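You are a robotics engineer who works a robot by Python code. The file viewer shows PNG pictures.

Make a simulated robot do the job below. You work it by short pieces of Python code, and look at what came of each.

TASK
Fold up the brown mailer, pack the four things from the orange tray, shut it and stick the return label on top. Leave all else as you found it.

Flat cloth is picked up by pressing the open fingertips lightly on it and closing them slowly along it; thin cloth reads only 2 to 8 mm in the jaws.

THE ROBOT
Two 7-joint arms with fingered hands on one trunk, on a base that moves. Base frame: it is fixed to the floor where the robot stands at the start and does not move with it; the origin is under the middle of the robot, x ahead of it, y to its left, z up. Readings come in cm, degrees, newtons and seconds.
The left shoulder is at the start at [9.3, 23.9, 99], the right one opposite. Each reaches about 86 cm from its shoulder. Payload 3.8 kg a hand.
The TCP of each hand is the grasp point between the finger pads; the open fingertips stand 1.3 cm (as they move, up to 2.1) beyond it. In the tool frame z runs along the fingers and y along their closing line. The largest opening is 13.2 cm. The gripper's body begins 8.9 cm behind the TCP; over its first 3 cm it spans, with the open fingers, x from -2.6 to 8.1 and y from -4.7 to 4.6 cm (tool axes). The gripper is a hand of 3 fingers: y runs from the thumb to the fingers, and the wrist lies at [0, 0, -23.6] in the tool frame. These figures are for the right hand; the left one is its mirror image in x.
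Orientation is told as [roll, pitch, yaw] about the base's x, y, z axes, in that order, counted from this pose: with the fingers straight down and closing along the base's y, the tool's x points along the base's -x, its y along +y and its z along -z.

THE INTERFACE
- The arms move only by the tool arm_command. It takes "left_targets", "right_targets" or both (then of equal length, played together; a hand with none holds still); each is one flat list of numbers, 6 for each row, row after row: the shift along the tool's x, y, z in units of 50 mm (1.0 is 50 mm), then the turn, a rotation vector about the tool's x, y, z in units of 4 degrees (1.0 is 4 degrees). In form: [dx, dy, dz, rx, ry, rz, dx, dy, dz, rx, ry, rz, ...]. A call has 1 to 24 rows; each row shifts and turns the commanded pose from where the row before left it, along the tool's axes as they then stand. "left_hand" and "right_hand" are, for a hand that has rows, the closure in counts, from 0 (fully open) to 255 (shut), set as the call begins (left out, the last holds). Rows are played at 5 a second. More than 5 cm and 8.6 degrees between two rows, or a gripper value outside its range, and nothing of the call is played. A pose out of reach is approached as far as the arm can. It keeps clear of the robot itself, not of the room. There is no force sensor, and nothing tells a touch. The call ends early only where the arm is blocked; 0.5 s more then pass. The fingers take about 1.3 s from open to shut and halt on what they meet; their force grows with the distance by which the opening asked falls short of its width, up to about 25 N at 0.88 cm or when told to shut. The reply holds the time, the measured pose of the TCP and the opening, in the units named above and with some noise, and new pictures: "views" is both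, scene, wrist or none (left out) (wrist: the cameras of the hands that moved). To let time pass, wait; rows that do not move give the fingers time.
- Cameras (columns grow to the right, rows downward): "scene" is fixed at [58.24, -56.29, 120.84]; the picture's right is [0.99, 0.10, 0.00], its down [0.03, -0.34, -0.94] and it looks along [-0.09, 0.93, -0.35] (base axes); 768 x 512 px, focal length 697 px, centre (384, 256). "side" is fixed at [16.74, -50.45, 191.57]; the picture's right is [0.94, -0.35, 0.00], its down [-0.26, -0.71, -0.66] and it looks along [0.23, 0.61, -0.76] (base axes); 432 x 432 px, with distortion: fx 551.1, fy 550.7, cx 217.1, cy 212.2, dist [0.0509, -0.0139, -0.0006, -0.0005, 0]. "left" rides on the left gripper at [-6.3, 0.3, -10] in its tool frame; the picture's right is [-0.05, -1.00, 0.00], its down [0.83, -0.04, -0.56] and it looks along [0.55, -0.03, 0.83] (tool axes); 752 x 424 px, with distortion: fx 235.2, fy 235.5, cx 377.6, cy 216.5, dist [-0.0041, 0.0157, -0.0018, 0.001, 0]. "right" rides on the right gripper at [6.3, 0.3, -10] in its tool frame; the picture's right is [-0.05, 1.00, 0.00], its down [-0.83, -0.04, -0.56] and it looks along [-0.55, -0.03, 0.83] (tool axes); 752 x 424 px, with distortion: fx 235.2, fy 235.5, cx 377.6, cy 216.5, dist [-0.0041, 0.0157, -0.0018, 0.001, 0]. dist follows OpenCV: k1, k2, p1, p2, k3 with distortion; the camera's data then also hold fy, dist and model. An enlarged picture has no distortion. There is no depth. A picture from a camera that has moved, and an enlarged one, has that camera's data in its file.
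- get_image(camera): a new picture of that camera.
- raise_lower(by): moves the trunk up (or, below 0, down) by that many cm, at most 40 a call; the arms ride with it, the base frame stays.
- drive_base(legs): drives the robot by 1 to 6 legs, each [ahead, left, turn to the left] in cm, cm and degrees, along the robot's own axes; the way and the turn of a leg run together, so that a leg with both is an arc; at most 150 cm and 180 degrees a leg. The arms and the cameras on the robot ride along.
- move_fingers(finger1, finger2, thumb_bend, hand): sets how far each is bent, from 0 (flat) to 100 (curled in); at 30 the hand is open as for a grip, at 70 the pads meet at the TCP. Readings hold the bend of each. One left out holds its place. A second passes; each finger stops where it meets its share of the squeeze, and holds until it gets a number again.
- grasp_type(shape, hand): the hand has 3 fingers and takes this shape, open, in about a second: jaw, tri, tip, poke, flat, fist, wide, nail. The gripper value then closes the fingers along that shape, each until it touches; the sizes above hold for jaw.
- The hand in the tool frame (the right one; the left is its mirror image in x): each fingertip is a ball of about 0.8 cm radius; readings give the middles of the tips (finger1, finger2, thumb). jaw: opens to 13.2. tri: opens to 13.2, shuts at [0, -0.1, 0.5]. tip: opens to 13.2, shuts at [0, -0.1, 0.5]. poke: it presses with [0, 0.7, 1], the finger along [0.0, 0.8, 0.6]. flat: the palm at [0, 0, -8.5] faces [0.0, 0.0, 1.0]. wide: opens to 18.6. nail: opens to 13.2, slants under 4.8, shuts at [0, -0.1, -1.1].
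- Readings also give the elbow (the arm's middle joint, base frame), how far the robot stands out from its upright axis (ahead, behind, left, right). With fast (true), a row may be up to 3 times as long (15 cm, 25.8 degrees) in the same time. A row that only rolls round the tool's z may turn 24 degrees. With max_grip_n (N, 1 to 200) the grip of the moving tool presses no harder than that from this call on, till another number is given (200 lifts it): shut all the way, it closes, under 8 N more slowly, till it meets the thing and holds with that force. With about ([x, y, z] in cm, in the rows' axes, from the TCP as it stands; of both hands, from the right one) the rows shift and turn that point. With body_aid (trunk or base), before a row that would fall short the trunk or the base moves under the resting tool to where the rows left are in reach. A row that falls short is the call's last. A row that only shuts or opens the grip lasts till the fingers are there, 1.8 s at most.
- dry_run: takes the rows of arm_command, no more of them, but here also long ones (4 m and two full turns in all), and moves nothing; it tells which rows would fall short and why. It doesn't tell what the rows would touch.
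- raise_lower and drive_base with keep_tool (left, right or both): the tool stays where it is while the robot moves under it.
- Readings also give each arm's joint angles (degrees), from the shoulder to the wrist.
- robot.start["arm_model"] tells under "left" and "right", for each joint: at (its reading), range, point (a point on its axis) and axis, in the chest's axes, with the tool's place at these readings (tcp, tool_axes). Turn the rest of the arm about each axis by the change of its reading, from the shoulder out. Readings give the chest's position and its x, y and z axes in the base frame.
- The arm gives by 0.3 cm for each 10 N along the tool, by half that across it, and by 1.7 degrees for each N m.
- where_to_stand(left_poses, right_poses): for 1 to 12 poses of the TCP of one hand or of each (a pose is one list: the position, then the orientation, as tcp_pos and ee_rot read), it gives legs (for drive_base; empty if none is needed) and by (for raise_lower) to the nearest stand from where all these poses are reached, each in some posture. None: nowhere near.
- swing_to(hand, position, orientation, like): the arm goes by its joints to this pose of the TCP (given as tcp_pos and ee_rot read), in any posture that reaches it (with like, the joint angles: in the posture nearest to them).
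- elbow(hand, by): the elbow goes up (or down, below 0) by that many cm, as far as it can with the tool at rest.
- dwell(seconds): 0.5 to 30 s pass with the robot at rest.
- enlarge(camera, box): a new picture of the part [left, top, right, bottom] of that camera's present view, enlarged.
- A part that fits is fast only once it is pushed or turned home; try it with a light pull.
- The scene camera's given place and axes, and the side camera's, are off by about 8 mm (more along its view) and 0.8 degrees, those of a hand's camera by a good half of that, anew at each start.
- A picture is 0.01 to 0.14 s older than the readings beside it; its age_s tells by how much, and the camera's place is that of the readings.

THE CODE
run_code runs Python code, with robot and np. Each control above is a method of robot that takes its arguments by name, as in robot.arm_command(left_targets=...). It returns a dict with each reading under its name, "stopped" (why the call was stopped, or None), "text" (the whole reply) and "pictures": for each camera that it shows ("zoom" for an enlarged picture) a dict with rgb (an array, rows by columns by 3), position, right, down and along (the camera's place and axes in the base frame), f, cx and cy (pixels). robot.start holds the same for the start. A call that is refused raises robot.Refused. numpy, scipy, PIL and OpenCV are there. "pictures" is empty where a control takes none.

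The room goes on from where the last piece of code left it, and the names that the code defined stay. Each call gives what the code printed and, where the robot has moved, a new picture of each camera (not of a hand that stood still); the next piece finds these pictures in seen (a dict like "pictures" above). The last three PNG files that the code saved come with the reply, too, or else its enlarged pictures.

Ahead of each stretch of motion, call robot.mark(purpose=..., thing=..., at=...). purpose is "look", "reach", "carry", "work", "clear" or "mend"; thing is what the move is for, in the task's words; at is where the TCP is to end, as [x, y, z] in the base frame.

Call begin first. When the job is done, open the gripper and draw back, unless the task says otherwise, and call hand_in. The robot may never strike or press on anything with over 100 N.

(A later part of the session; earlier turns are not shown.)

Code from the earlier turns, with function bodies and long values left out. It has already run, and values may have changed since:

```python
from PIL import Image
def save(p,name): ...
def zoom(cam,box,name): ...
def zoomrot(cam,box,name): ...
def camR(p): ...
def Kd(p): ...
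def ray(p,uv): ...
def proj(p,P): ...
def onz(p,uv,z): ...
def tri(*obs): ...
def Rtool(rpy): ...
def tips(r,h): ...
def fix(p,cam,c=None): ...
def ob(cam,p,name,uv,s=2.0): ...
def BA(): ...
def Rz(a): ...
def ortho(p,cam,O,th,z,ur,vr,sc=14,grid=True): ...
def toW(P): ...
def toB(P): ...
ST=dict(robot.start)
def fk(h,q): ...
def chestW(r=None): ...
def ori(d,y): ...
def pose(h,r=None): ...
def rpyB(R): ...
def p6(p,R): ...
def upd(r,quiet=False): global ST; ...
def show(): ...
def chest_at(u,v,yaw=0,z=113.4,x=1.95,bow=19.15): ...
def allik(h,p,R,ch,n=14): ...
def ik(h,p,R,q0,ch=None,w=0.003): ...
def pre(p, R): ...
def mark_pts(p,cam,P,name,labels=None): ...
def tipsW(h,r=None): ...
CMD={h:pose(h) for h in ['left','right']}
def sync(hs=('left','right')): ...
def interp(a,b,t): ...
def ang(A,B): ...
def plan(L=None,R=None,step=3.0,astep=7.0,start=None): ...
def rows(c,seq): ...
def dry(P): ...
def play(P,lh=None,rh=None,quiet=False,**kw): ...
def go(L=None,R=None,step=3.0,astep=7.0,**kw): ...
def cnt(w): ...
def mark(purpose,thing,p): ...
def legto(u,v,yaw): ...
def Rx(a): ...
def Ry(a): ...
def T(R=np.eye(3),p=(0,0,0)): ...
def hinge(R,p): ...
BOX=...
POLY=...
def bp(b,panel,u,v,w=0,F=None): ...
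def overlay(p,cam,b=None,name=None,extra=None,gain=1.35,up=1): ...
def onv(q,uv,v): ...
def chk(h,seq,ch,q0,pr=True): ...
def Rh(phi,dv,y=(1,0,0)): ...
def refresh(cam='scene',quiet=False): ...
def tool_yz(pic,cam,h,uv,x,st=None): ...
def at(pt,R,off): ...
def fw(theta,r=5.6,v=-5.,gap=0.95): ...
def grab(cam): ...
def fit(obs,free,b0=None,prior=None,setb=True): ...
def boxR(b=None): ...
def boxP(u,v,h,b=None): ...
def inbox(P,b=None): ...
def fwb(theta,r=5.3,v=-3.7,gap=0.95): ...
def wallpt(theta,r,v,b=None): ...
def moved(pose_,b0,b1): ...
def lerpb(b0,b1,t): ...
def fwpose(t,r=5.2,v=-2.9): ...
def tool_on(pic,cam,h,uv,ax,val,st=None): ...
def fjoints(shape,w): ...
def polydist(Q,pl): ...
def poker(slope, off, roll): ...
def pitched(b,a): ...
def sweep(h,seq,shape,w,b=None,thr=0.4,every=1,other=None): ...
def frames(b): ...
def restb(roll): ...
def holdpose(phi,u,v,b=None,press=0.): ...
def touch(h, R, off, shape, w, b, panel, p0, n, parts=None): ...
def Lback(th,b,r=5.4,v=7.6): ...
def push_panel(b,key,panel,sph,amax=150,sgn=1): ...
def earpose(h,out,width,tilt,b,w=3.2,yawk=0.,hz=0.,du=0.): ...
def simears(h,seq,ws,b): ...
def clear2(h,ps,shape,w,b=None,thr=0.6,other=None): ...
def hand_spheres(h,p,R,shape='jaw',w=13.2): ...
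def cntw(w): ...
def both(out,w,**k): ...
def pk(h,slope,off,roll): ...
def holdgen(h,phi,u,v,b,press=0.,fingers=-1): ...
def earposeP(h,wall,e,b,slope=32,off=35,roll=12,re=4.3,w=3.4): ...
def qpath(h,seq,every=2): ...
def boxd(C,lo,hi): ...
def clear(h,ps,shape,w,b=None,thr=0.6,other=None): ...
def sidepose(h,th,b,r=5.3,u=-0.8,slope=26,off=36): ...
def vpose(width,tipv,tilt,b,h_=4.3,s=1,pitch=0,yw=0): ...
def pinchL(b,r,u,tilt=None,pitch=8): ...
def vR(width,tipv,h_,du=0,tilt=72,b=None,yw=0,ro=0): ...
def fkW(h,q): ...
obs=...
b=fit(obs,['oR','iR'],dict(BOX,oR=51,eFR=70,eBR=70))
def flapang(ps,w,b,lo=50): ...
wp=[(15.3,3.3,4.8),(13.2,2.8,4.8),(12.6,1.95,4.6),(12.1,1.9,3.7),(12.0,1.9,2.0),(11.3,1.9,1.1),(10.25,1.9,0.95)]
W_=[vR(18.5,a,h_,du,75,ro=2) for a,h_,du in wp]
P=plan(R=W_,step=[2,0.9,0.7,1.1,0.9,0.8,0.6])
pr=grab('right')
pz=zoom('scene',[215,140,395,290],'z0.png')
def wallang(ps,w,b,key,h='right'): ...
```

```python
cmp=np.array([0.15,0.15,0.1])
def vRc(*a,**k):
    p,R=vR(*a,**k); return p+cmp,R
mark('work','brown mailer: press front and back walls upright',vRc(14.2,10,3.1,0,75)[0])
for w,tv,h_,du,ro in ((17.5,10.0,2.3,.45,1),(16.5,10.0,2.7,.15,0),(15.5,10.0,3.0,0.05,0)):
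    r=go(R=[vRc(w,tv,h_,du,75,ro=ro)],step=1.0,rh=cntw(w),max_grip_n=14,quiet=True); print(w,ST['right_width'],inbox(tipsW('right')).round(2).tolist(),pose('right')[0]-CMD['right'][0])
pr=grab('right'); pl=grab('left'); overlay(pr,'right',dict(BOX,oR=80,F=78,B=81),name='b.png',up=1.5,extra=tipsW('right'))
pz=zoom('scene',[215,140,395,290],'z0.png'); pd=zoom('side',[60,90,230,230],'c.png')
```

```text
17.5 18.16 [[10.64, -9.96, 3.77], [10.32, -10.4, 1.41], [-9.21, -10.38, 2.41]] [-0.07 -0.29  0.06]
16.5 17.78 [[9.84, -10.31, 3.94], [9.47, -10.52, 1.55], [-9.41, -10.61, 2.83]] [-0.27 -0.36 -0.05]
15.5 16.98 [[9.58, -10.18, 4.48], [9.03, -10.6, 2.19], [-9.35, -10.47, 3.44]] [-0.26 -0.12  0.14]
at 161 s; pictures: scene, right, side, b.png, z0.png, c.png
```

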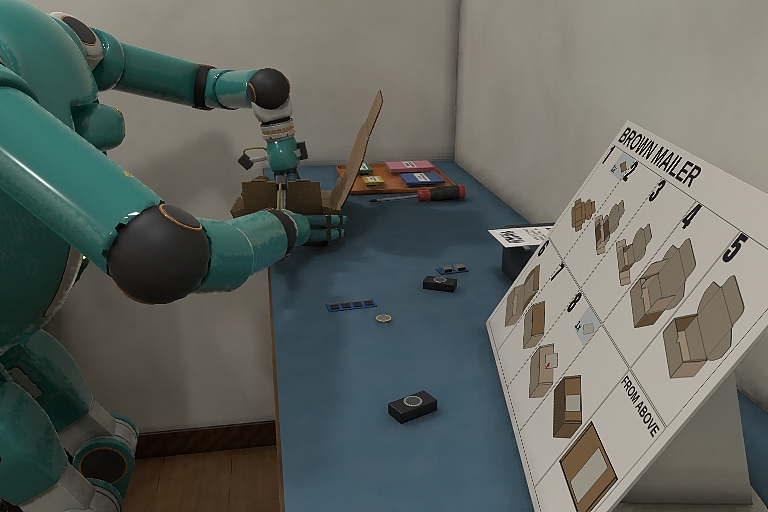

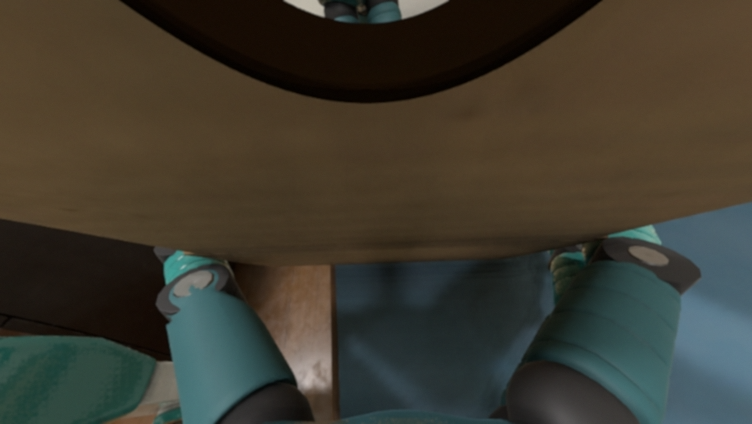

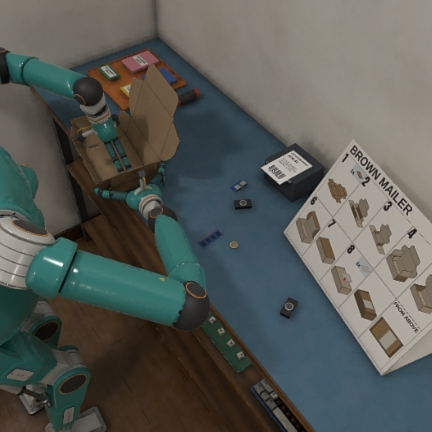

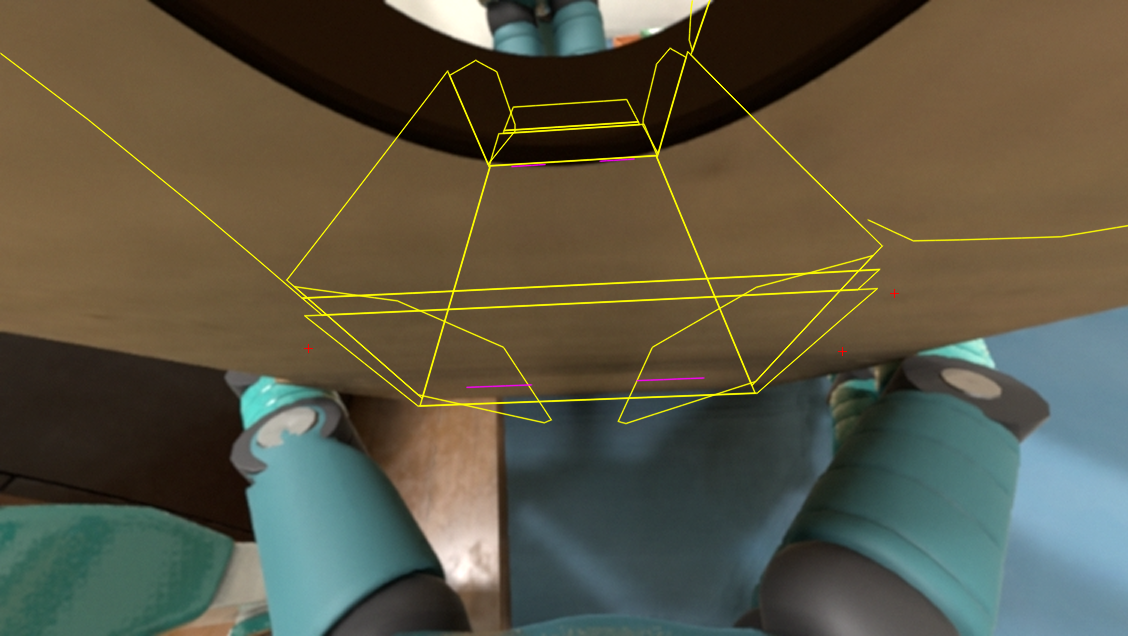

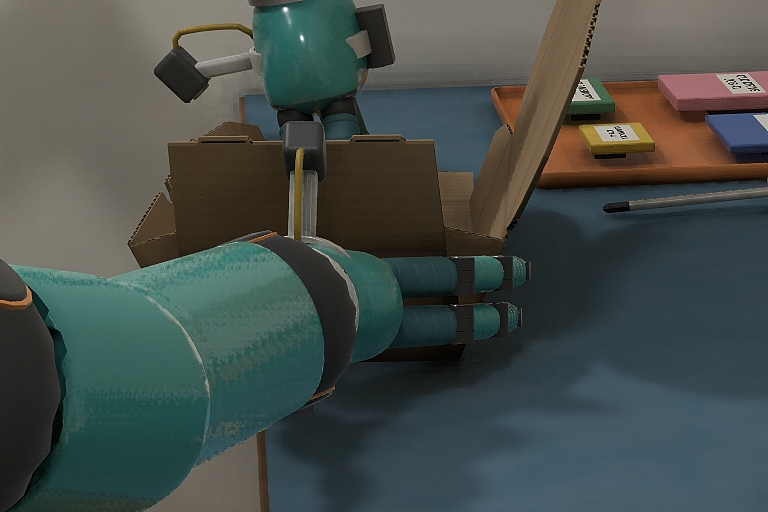

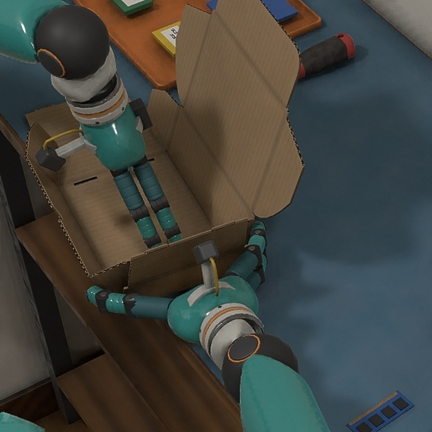

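```python
obs=[(pz,'scene','iR',(-6.05,-24.7,0.1),(168,143)),(pz,'scene','iR',(6.05,-24.7,0.1),(435,140)),(pz,'scene','oR',(6.78,-10.85,-0.1),(460,361)),
(pz,'scene','F',(-13.35,-10.5,0),(128,243)),(pz,'scene','B',(13.4,-10.5,0),(502,240)),
(pd,'side','F',(-13.35,-10.5,0),(92,275)),(pd,'side','F',(-13.35,10.5,0),(27,146)),(pd,'side','B',(13.4,-10.5,0),(251,220)),(pd,'side','lid',(26.35,-9.65,0),(287,106)),(pd,'side','iR',(-6.05,-24.7,0.1),(128,263)),(pd,'side','iR',(6.05,-24.7,0.1),(249,222)),(pd,'side','base',(-4.87,10.15),(74,184))]
b=fit(obs,['u','v','yaw','F','B','lid','oR'],dict(BOX,oR=64,iR=0,F=65,B=72))
overlay(pd,'side',name='a.png',up=2); overlay(pl,'left',name='b.png',up=1.5); print(clear('right',pose('right'),'wide',17,b,0.5), ST['right_fingertips'])
```

```text
{'u': np.float64(-5.45), 'v': np.float64(7.27), 'yaw': np.float64(-8.26), 'F': np.float64(69.17), 'B': np.float64(70.29), 'lid': np.float64(-3.31), 'oR': np.float64(63.68)} res cm [0.21 0.32 0.08 0.39 0.26 0.3  0.65 0.3  0.48 0.41 0.27 0.1 ]
{'F': ('th_tip', 0.37), 'B': ('f1_d', -0.14), 'eBR': ('f1_d', -0.14), 'eFR': ('th_tip', 0.37), 'oR': ('f1_m', -0.34), 'bR': ('f1_m', -0.05), 'iR': ('f1_m', 0.02)} [[1.2, 9.64, -0.8], [-1.13, 9.1, -0.62], [0.03, -9.29, -0.76]]
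at 161 s; pictures: a.png, b.png
```

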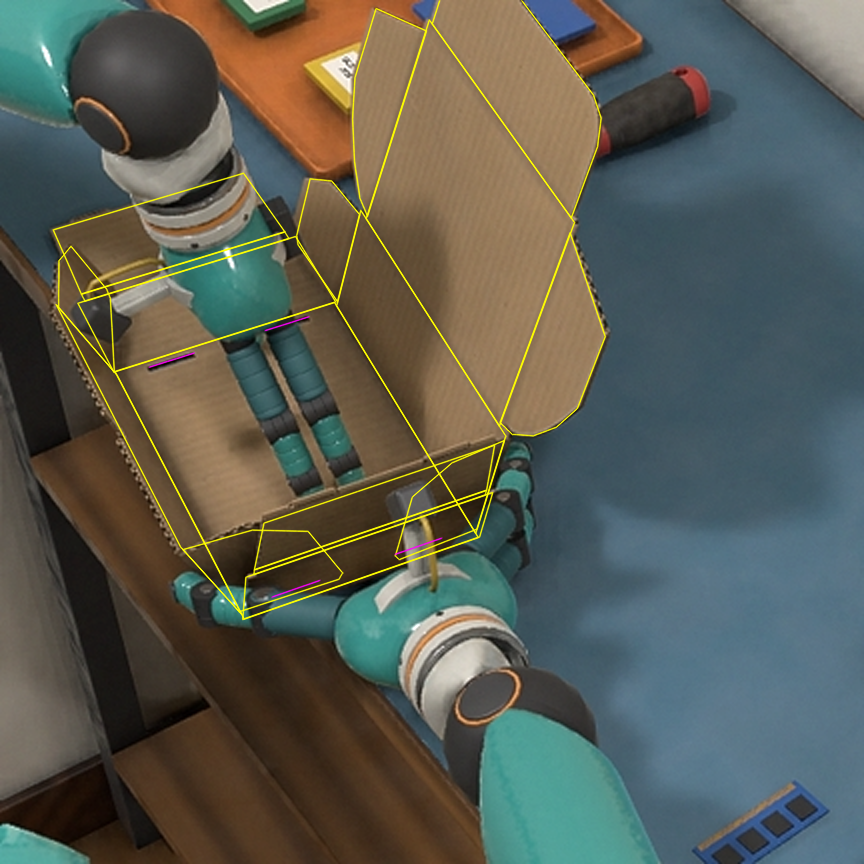

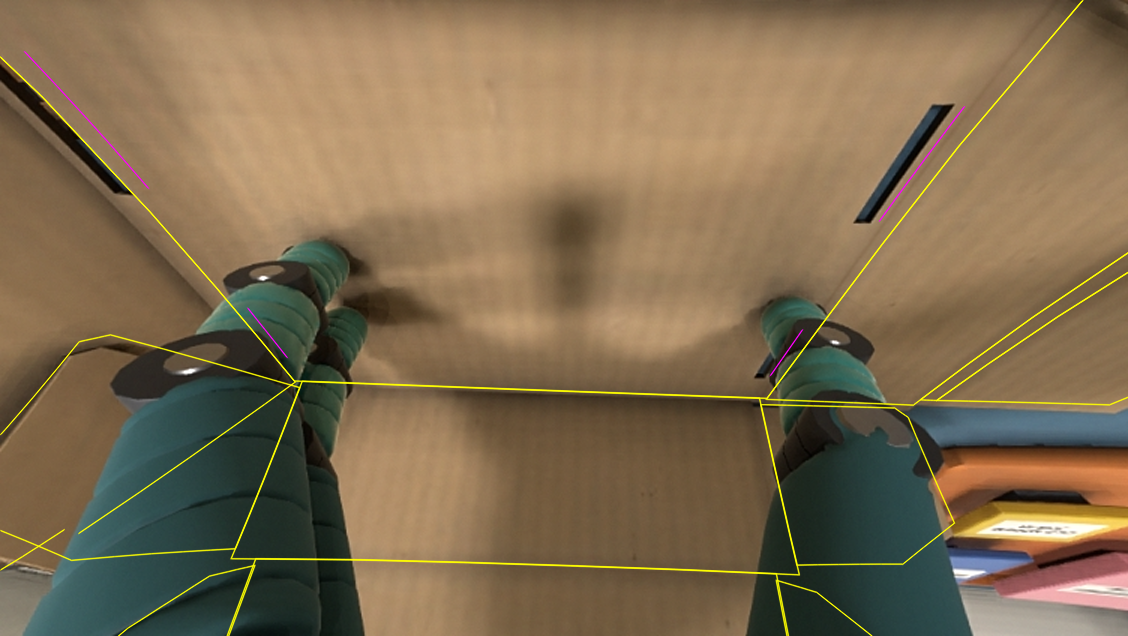

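```python
BOX.update(u=-5.5,v=6.97,yaw=-7.95,F=67.5); b=dict(BOX)
def hookL(b,w,r,u,gap=0.,tilt=0,pitch=8):
    F=frames(b); R=boxR(b)@Ry(-pitch)@Rx(-tilt)@ori([0,0,-1],[0,-1,0]); J=fjoints('wide',w)
    return at(bp(b,'iR',u,-(18.25+r),-(0.94+gap),F),R,[0,J[3,0],J[3,1]])
oth=('right',*pose('right'),'wide',17)
for w,tl,u in ((6,0,-3.7),(4,0,-3.7),(4,-5,-3.8),(5,5,-3.8)):
    ps=hookL(b,w,5.3,u,0.4,tl); print(w,tl,inbox(ps[0]).round(1),clear('left',ps,'wide',w,b,0.6,oth))
hk=hookL(b,4.5,5.3,-3.9,0.45,0); F=frames(b); up_=-F['iR'][:3,1]
hka=(hk[0]+up_*1.6+[0,0,1.6],hk[1])
l0=CMD['left']; l1=(l0[0]+[0,0,1.6],l0[1]); l2=(boxP(-0.5,-0.5,10),interp(l0,hk,0.4)[1]); l3=(boxP(-3,-9,15.3),interp(l0,hk,0.9)[1])
P=plan([l1,l2,l3,hka,hk],step=[0.8,3.2,3.2,2.6,1.2]); n=len(P['left']); print(n)
ws=np.r_[13.2,13.2,np.linspace(12,4.5,4),[4.5]*20][:n]; sweep('left',P['left'],'wide',ws,b,0.8,other=oth); qpath('left',P['left']); print(inbox(hka[0]))
```

```text
6 0 [ -3.8 -13.9  11.3] {'iR': ('f2_d', 0.27), 'other': ('f2_d', 0.72)}
4 0 [ -3.8 -14.9  11.3] {'iR': ('f2_tip', 0.33), 'other': ('f2_d', 0.66)}
4 -5 [ -3.9 -14.9  11.6] {'iR': ('f2_tip', 0.33), 'other': ('f2_d', 0.73)}
5 5 [ -3.8 -14.3  11. ] {'iR': ('f1_d', 0.26), 'other': ('f2_d', 0.82)}
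15
   left 0 {'base': ('th_tip', -0.23), 'oL': ('th_tip', 0.6), 'table': ('th_tip', 0.06)}
   left 1 {'base': ('th_tip', 0.57)}
   left 10 {'iR': ('f1_tip', 0.74), 'other': ('f2_tip', 2.14)}
   left 11 {'other': ('f2_tip', 1.36)}
   left 12 {'iR': ('f1_tip', 0.29), 'other': ('f2_tip', 1.05)}
   left 13 {'iR': ('f2_tip', 0.14), 'other': ('f2_d', 1.02)}
   left 14 {'iR': ('f2_tip', 0.38), 'other': ('f2_d', 0.86)}
left q min [  66.   37.  -54.  122.   67. -110.  -31.] max [ 93.  62. -44. 126.  86. -90.   2.] err 0.0 elbow z min 104.0 v ext 37.0
[ -3.98 -15.39  14.35]
at 161 s; pictures: none, as the robot has not moved
```

```python
hk=hookL(b,4.5,5.2,-3.9,0.6,0,13); hka=(hk[0]+up_*2.0+[0,-0.5,1.3],hk[1]); l2=(boxP(-0.5,-0.5,10),interp(l0,hk,0.4)[1]); l3=(boxP(-3,-9.5,15.4),interp(l0,hk,0.9)[1])
P=plan([l1,l2,l3,hka,hk],step=[0.8,3.2,3.2,2.6,1.2]); n=len(P['left'])
ws=np.r_[13.2,13.2,np.linspace(12,4.5,4),[4.5]*20][:n]; sweep('left',P['left'][2:],'wide',ws[2:],b,0.8,other=oth); r=dry(P)
assert 'every row is in reach' in r['text']
mark('reach','brown mailer: right side flap',hk[0])
play({'left':P['left'][:2]},quiet=True); play({'left':P['left'][2:]},lh=cntw(4.5),max_grip_n=200)
pl=grab('left'); overlay(pl,'left',name='b.png',up=1.5,extra=tipsW('left'))
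pz=zoom('scene',[215,140,395,290],'z0.png'); pd=zoom('side',[60,90,230,230],'c.png'); print(ST['right_width'],ST['right_fingertips'])
```

```text
left 8 {'iR': ('f1_tip', 0.47), 'other': ('f2_tip', 1.76)}
   left 9 {'other': ('f2_tip', 1.09)}
   left 10 {'other': ('f2_tip', 0.94)}
   left 11 {'iR': ('f2_tip', 0.44), 'other': ('f2_tip', 0.99)}
   left 12 {'iR': ('f2_tip', 0.48), 'other': ('f2_d', 1.02)}
every row is in reach
left fingertips at the last pose, as now bent (base frame): [[28.3, 43.3, 92.8], [30.6, 43.5, 93.3], [27.6, 58.2, 93.2]]
left p [-11.65  -7.1   93.53] z [ 0.22 -0.03 -0.97] y [-0.14 -0.99 -0.  ] w 4.53 q [100.  43. -65. 128.  79. -97.   7.] elb [-11.  23. 114.]
right p [-6.84 -2.72 85.22] z [ 0.13  0.96 -0.26] y [ 0.99 -0.14 -0.  ] w 14.54 q [ 65.  51. -72. 110. 127.  -9.  20.] elb [-20. -52.  99.]
 err left [-0.12  0.    0.2 ] 0.2
14.54 [[1.15, 8.27, 0.04], [-1.21, 8.03, 0.2], [-0.01, -8.45, 0.11]]
at 165 s; pictures: scene, right, left, side, b.png, z0.png, c.png
```

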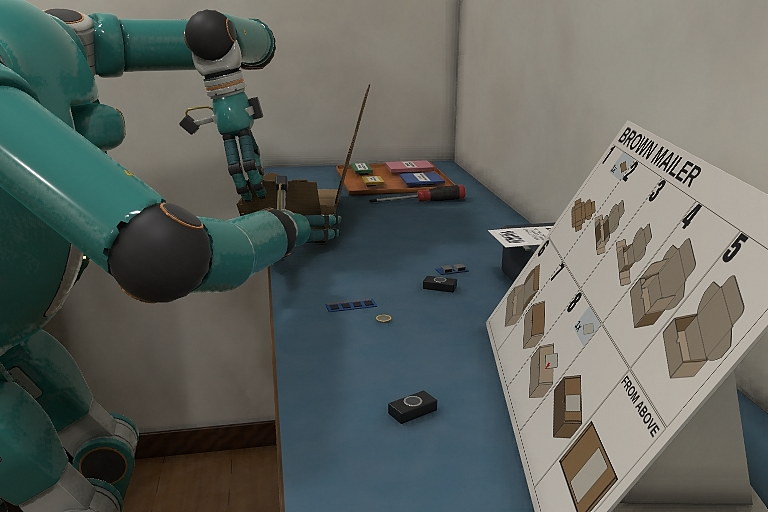

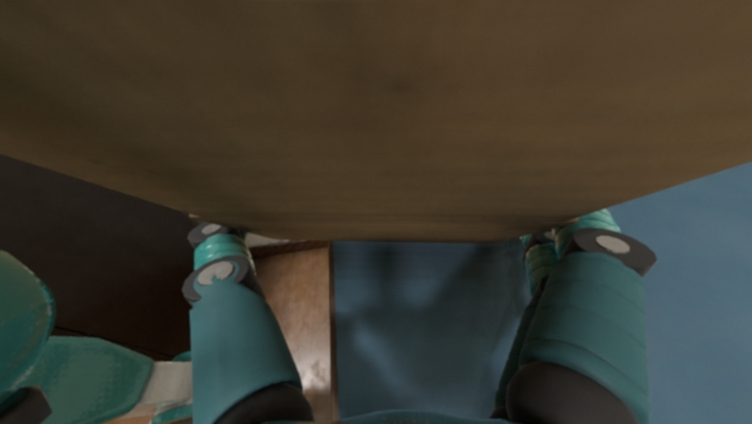

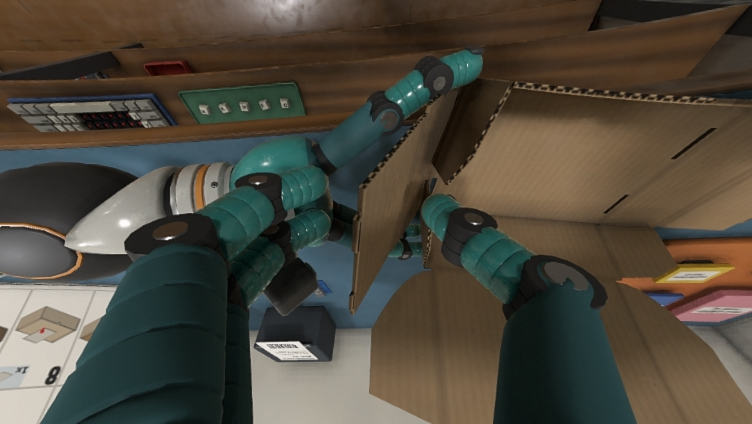

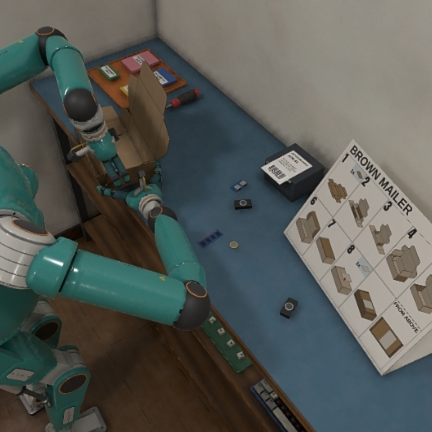

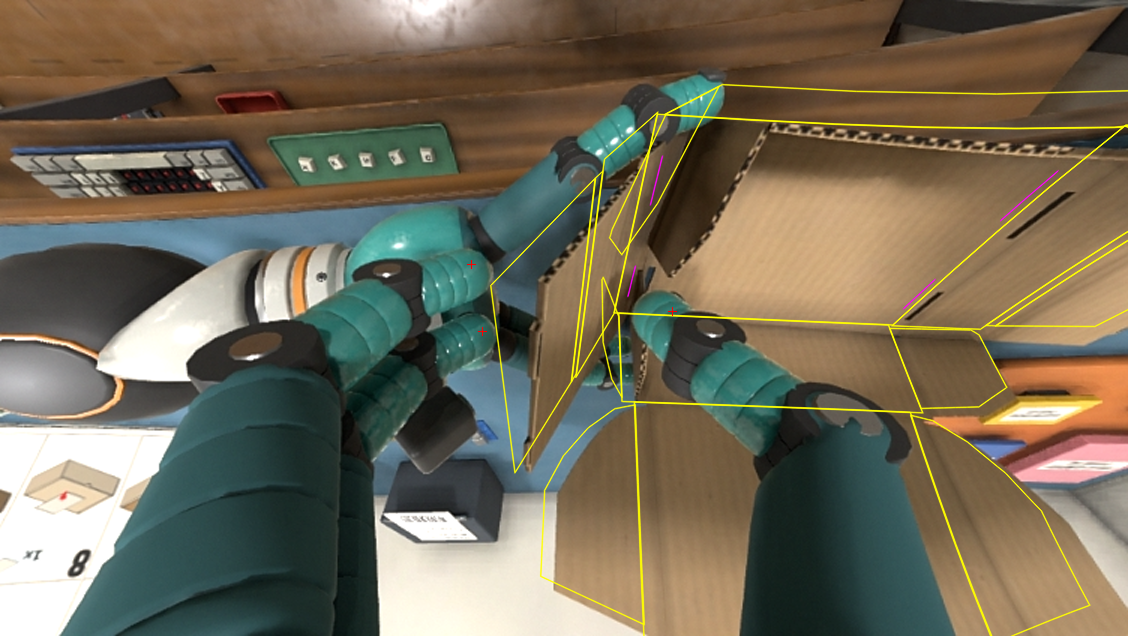

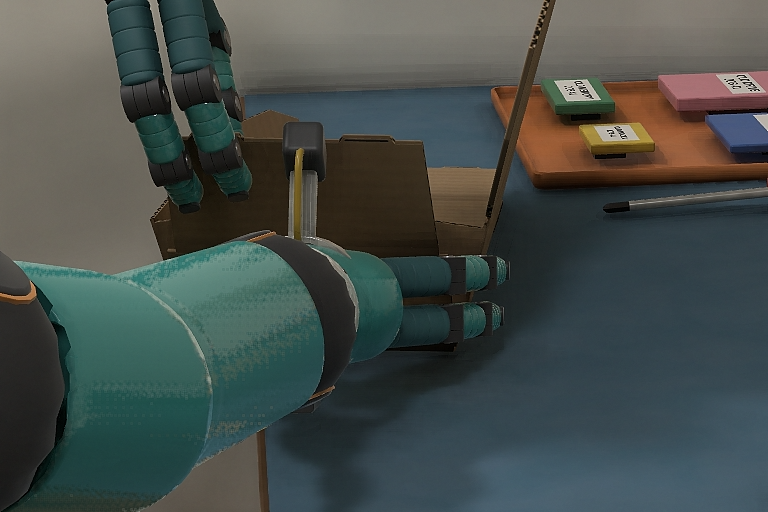

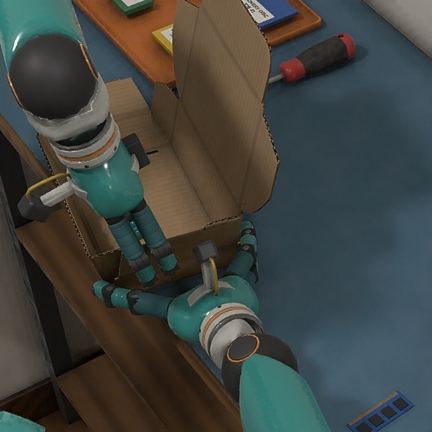

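```python
obs=[(pl,'left','F',(-13.35,-10.5,0),(514,84)),(pl,'left','base',(-4.87,10.15),(715,129)),(pl,'left','base',(-2.15,10.15),(673,158)),(pl,'left','base',(2.15,10.15),(627,196)),(pl,'left','base',(4.87,10.15),(605,213)),
(pl,'left','B',(13.4,9.65),(622,280)),(pl,'left','iR',(-6.05,-24.7,0),(360,187)),(pl,'left','iR',(6.05,-24.7,0),(353,312)),(pl,'left','B',(13.4,-10.5,0),(425,268)),(pl,'left','dR',(23.55,-15.5),(371,392)),
(pz,'scene','iR',(6.05,-24.7,0.1),(423,141)),(pz,'scene','oR',(6.78,-10.85,-0.1),(454,350)),(pz,'scene','F',(-13.35,-10.5,0),(151,218)),(pz,'scene','B',(13.4,-10.5,0),(485,253))]
b=fit(obs,['u','v','yaw','z','pitch','roll','F','B','lid','oR'],dict(BOX,F=78,B=80))
overlay(pl,'left',name='b.png',up=1.5,extra=np.vstack([tipsW('left'),tipsW('right')])); overlay(pz,'scene',name='a.png',extra=tipsW('right'))
print(inbox(tipsW('right')).round(2),clear('right',pose('right'),'wide',15.0,b,0.5))
F=frames(b); print(((tipsW('left')-F['iR'][:3,3])@F['iR'][:3,:3]).round(2))
```

```text
{'u': np.float64(-4.92), 'v': np.float64(8.17), 'yaw': np.float64(-11.02), 'z': np.float64(82.39), 'pitch': np.float64(0.84), 'roll': np.float64(0.38), 'F': np.float64(75.64), 'B': np.float64(78.26), 'lid': np.float64(8.47), 'oR': np.float64(62.98)} res cm [0.11 0.09 0.18 0.14 0.04 0.5  0.13 0.03 0.34 0.13 0.2  0.31 0.23 1.32]
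[[  8.44 -10.27   3.93]
 [  8.22 -10.74   1.6 ]
 [ -8.25 -11.41   2.8 ]] {'F': ('th_tip', 0.34), 'B': ('f1_d', -0.15), 'eBR': ('f1_d', -0.15), 'eFR': ('th_tip', 0.34), 'oR': ('f1_m', -0.39), 'bR': ('f1_m', -0.01), 'iR': ('f1_m', 0.2)}
[[ -4.75 -24.02  -2.87]
 [ -2.42 -24.41  -2.37]
 [ -3.98 -21.49   3.03]]
at 165 s; pictures: b.png, a.png
```

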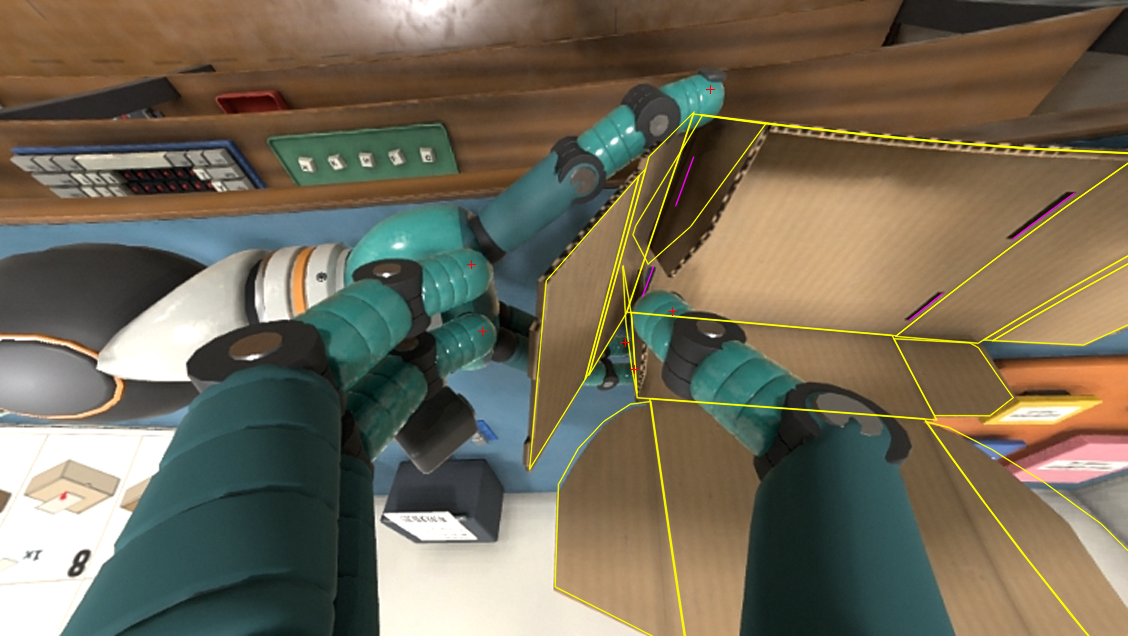

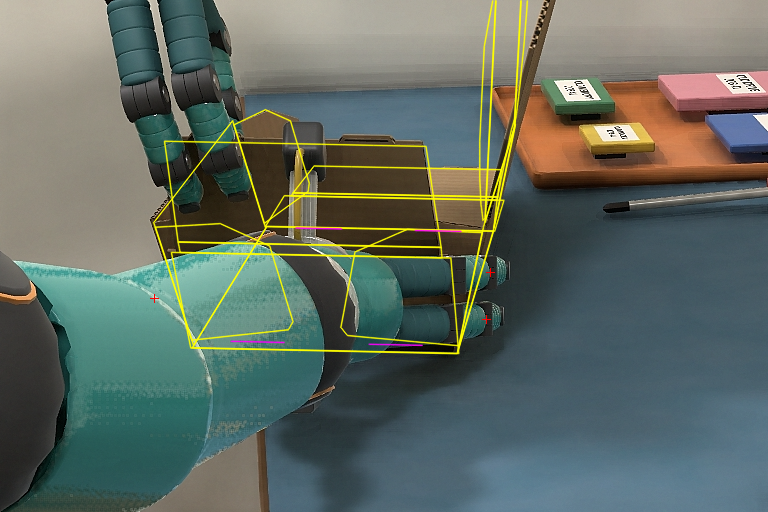

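```python
z1=zoom('left',[385,20,545,150],'a.png'); overlay(z1,'left',name='b.png',extra=tipsW('right'),gain=1.6); z2=zoom('side',[70,160,130,205],'c.png')
```

```text
at 165 s; pictures: a.png, b.png, c.png
```

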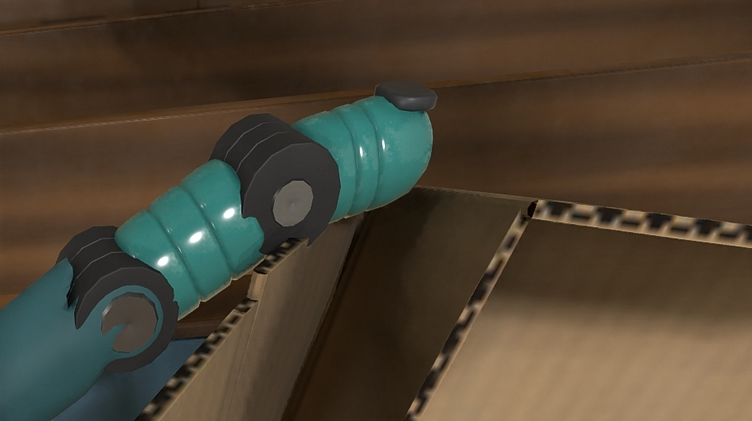

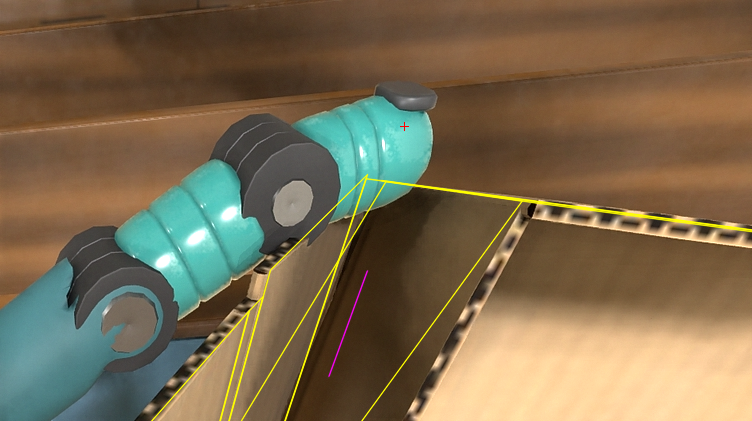

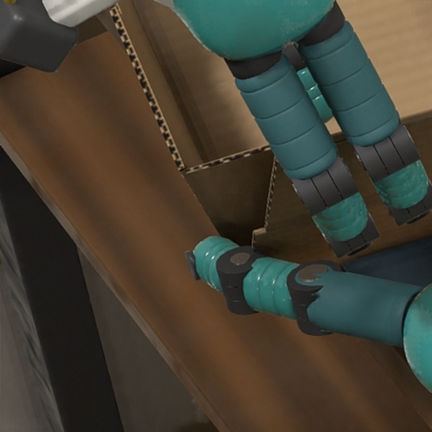

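```python
BOX.update(lid=0,eFR=80,eBR=80); b=dict(BOX)
def bb(o,bend): return dict(b,oR=o,bR=bend/2,iR=bend/2)
def hk_(o,bend,gap=0.,r=4.9,u=-3.6,w=4.5,tilt=0,pitch=12):
    p,R=hookL(bb(o,bend),w,r,u,gap,tilt,pitch); return p-[0,0,0.2],R
Wp=[hk_(63,0,0.5),hk_(66,5),hk_(72,14),hk_(79,24)]
P=plan(Wp,[(CMD['right'][0],CMD['right'][1])],step=[1.0,0.7,0.75,0.75]); print(len(P['left']))
sweep('left',P['left'][:3],'wide',4.5,b,0.5,other=('right',*pose('right'),'wide',15))
mark('work','brown mailer: pull the right side wall upright',Wp[-1][0])
play(P,rh=cntw(13.0),max_grip_n=13)
pl=grab('left'); overlay(pl,'left',bb(79,24),name='b.png',up=1.5)
pz=zoom('scene',[215,140,395,290],'z0.png'); z1=zoom('left',[330,0,610,200],'c.png'); print(ST['right_width'],ST['right_fingertips'],ST['left_fingertips'])
```

```text
12
   left 0 {'other': ('f2_d', 1.2)}
   left 1 {'iR': ('f2_d', 0.39), 'other': ('f2_d', 1.48)}
   left 2 {'iR': ('f2_d', -0.1), 'other': ('f2_d', 1.67)}
left p [-10.19  -0.02  95.22] z [ 0.21 -0.04 -0.98] y [-0.19 -0.98 -0.  ] w 4.47 q [ 96.  58. -60. 133.  84. -95.  -6.] elb [-15.  30. 115.]
right p [-6.78 -2.7  85.12] z [ 0.13  0.96 -0.26] y [ 0.99 -0.14 -0.  ] w 13.26 q [ 65.  51. -72. 110. 127.  -8.  20.] elb [-20. -52.  99.]
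 err left [-0.09 -0.08  0.26] 0.3
 err right [-0.1  -0.13 -0.09] 0.2
13.26 [[1.29, 7.65, 0.37], [-1.17, 7.3, 0.63], [0.02, -7.73, 0.35]] [[-1.22, 3.13, 0.5], [1.19, 2.99, 0.5], [-0.04, -3.22, 0.33]]
at 168 s; pictures: scene, right, left, side, b.png, z0.png, c.png
```

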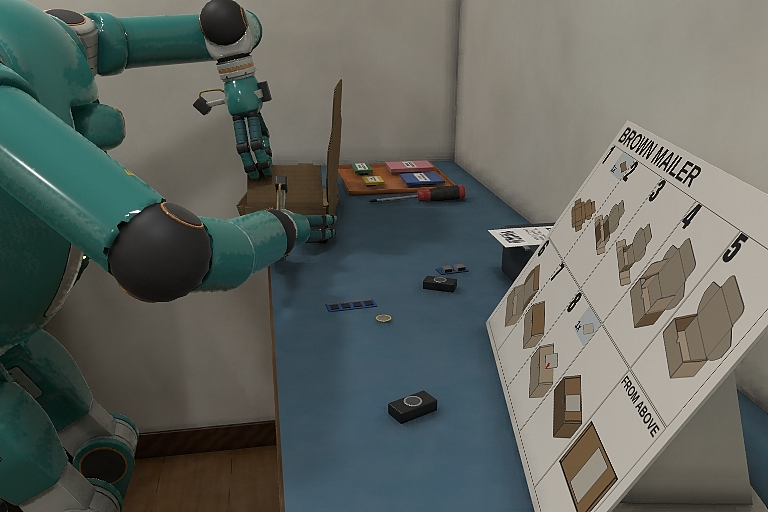

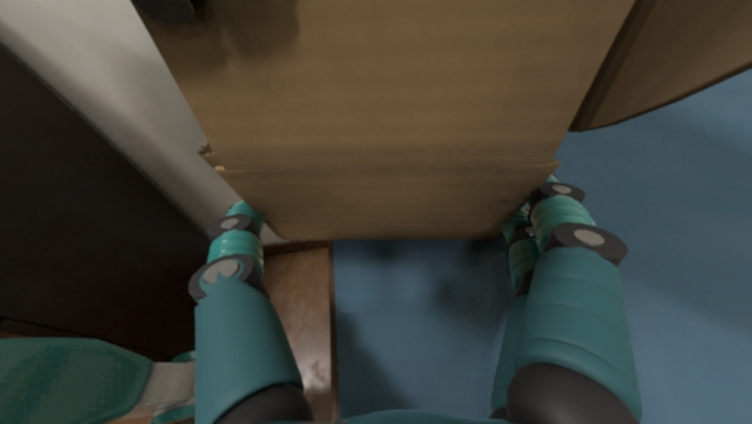

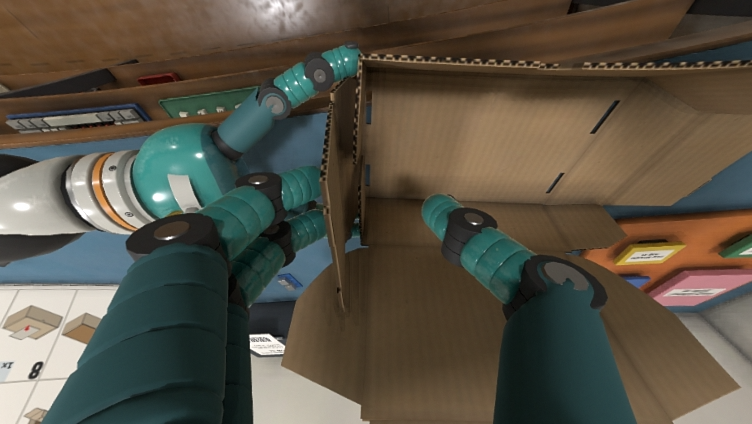

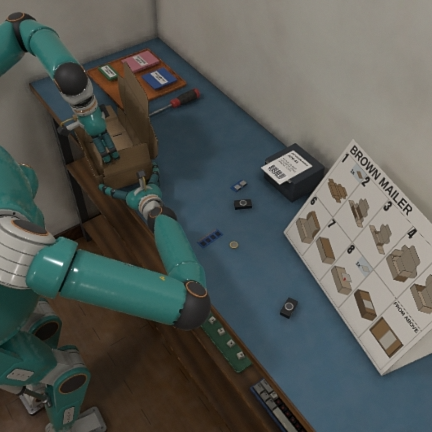

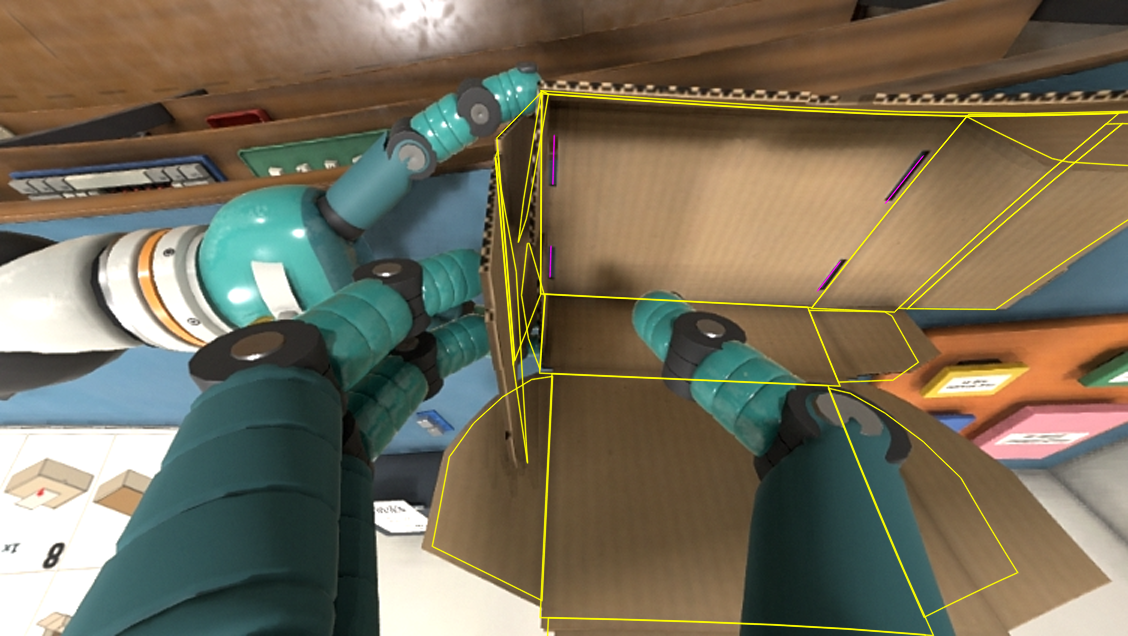

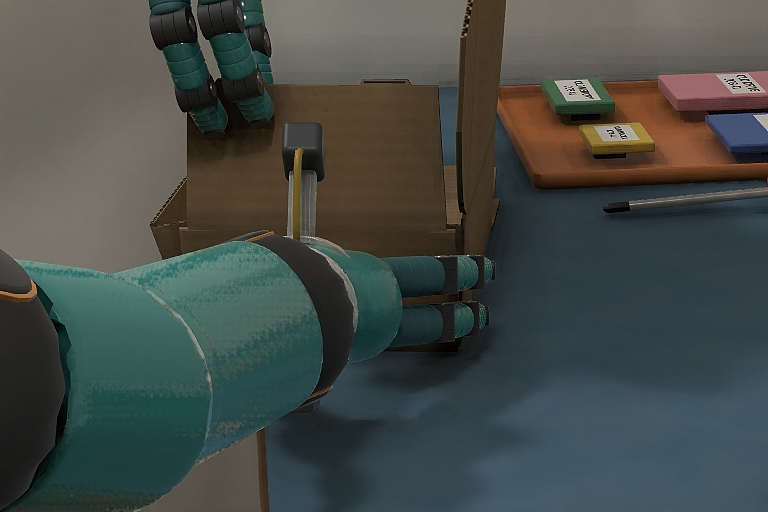

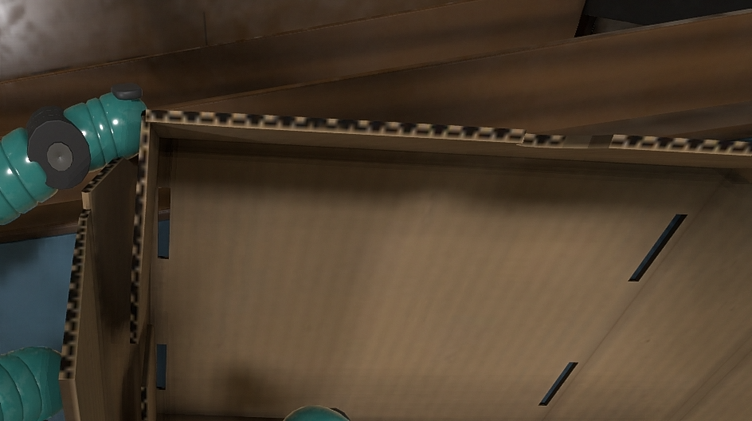

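```python
Wp=[hk_(85,33,u=-3.2),hk_(89,45,u=-2.6),hk_(90,58,u=-2.0,r=4.8),hk_(90,70,u=-1.5,r=4.8),hk_(90,82,u=-1.2,r=4.8)]
P=plan(Wp,step=0.75); print(len(P['left']),[inbox(w[0]).round(1) for w in Wp])
mark('work','brown mailer: fold the right inner wall over',Wp[-1][0])
play(P)
pl=grab('left'); overlay(pl,'left',dict(bb(90,82),B=89),name='b.png',up=1.5); pr=grab('right')
pz=zoom('scene',[215,140,395,290],'z0.png'); pd=zoom('side',[60,90,230,230],'c.png'); print(ST['right_width'],ST['right_fingertips'],ST['left_fingertips'])
```

```text
12 [array([-3.1, -6.9, 12.4]), array([-2.5, -5. , 11.8]), array([-2., -4., 11.]), array([-1.5, -3.3, 10.1]), array([-1.2, -2.8,  9.1])]
left p [-6.63  5.65 91.72] z [ 0.21 -0.04 -0.98] y [-0.19 -0.98 -0.  ] w 4.51 q [ 88.  67. -60. 130.  80. -89. -19.] elb [-19.  35. 113.]
right p [-6.78 -2.71 85.12] z [ 0.13  0.96 -0.26] y [ 0.99 -0.14 -0.  ] w 13.06 q [ 65.  51. -72. 110. 127.  -9.  20.] elb [-20. -52.  99.]
 err left [-0.02 -0.02  0.19] 0.3
13.06 [[1.22, 7.34, 0.5], [-1.17, 7.3, 0.63], [0.01, -7.46, 0.4]] [[-1.22, 3.13, 0.5], [1.24, 3.09, 0.56], [-0.04, -3.22, 0.33]]
at 171 s; pictures: scene, left, side, b.png, z0.png, c.png
```

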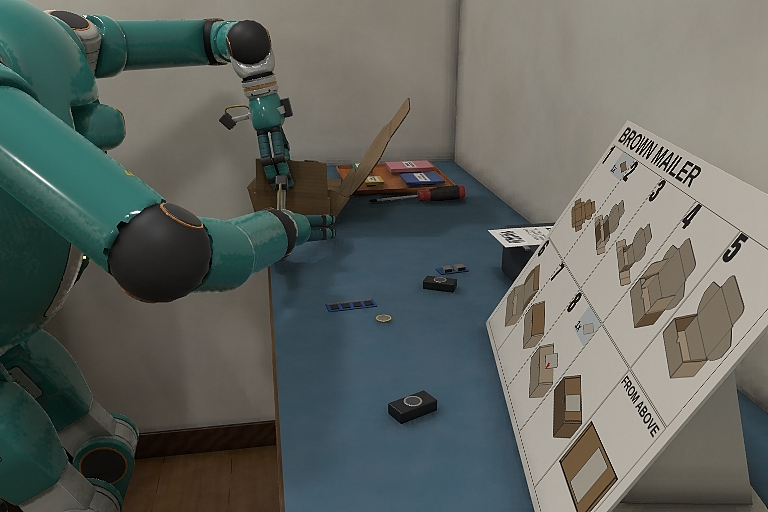

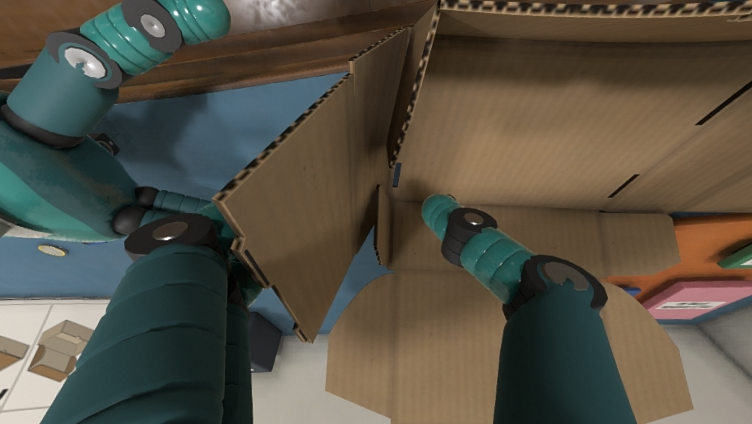

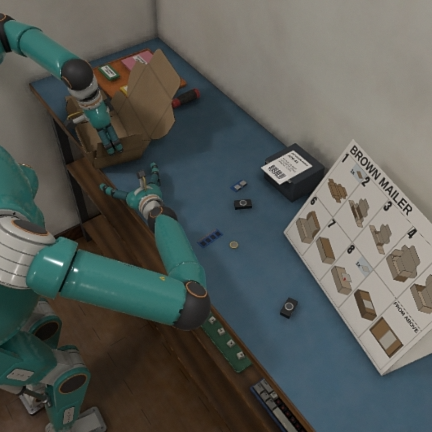

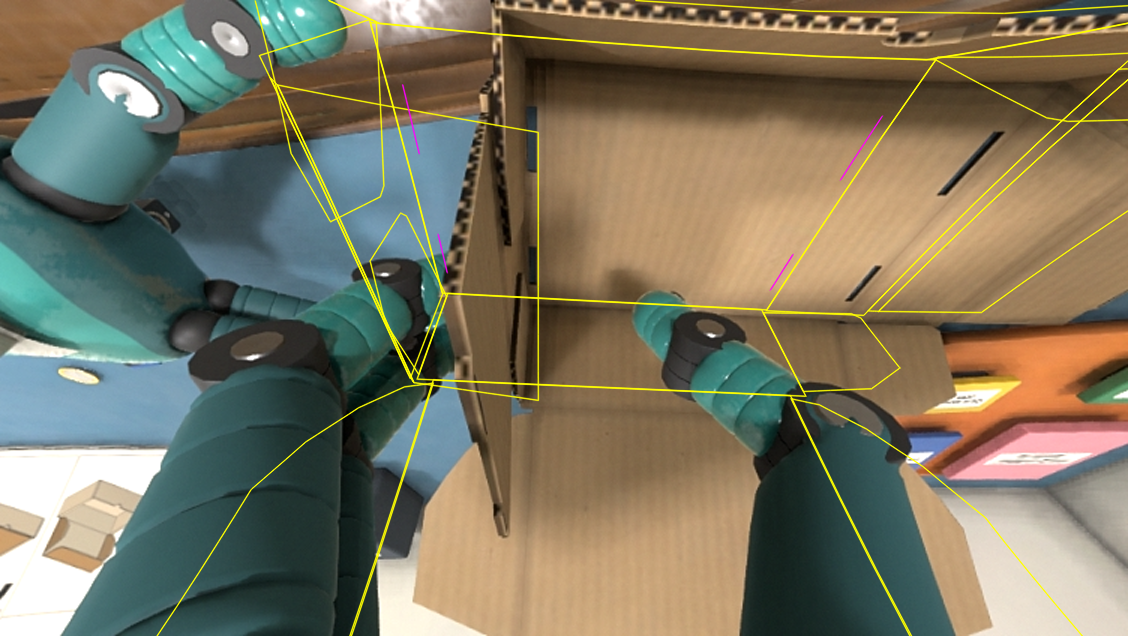

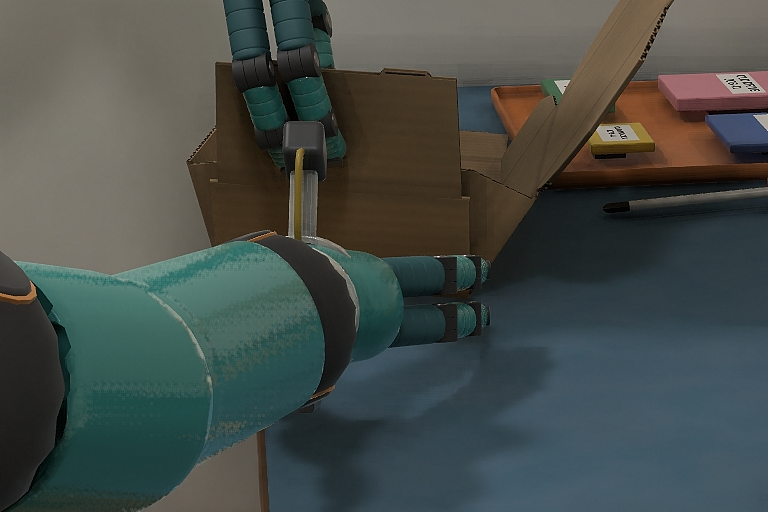

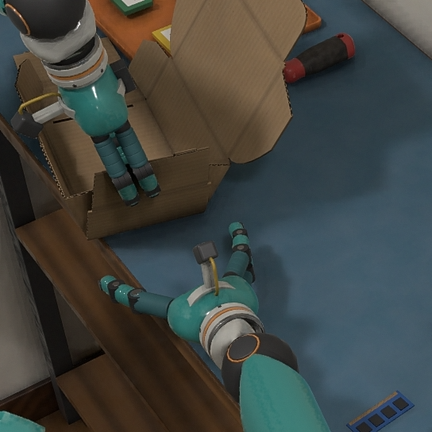

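```python
pl=grab('left'); save(pl,'a.png'); pr=grab('right'); save(pr,'b.png'); pd=zoom('side',[40,50,210,200],'c.png'); pz=zoom('scene',[215,90,455,250],'z0.png')
Image.fromarray(np.vstack([np.clip(np.asarray(pl['rgb'])*1.3,0,255).astype(np.uint8),np.clip(np.asarray(pr['rgb'])*1.3,0,255).astype(np.uint8)])).save('a.png')
Image.fromarray(np.asarray(pd['rgb'])).resize((864,864),Image.BICUBIC).save('c.png'); save(pz,'b.png')
```

```text
at 171 s; pictures: a.png, c.png, b.png
```

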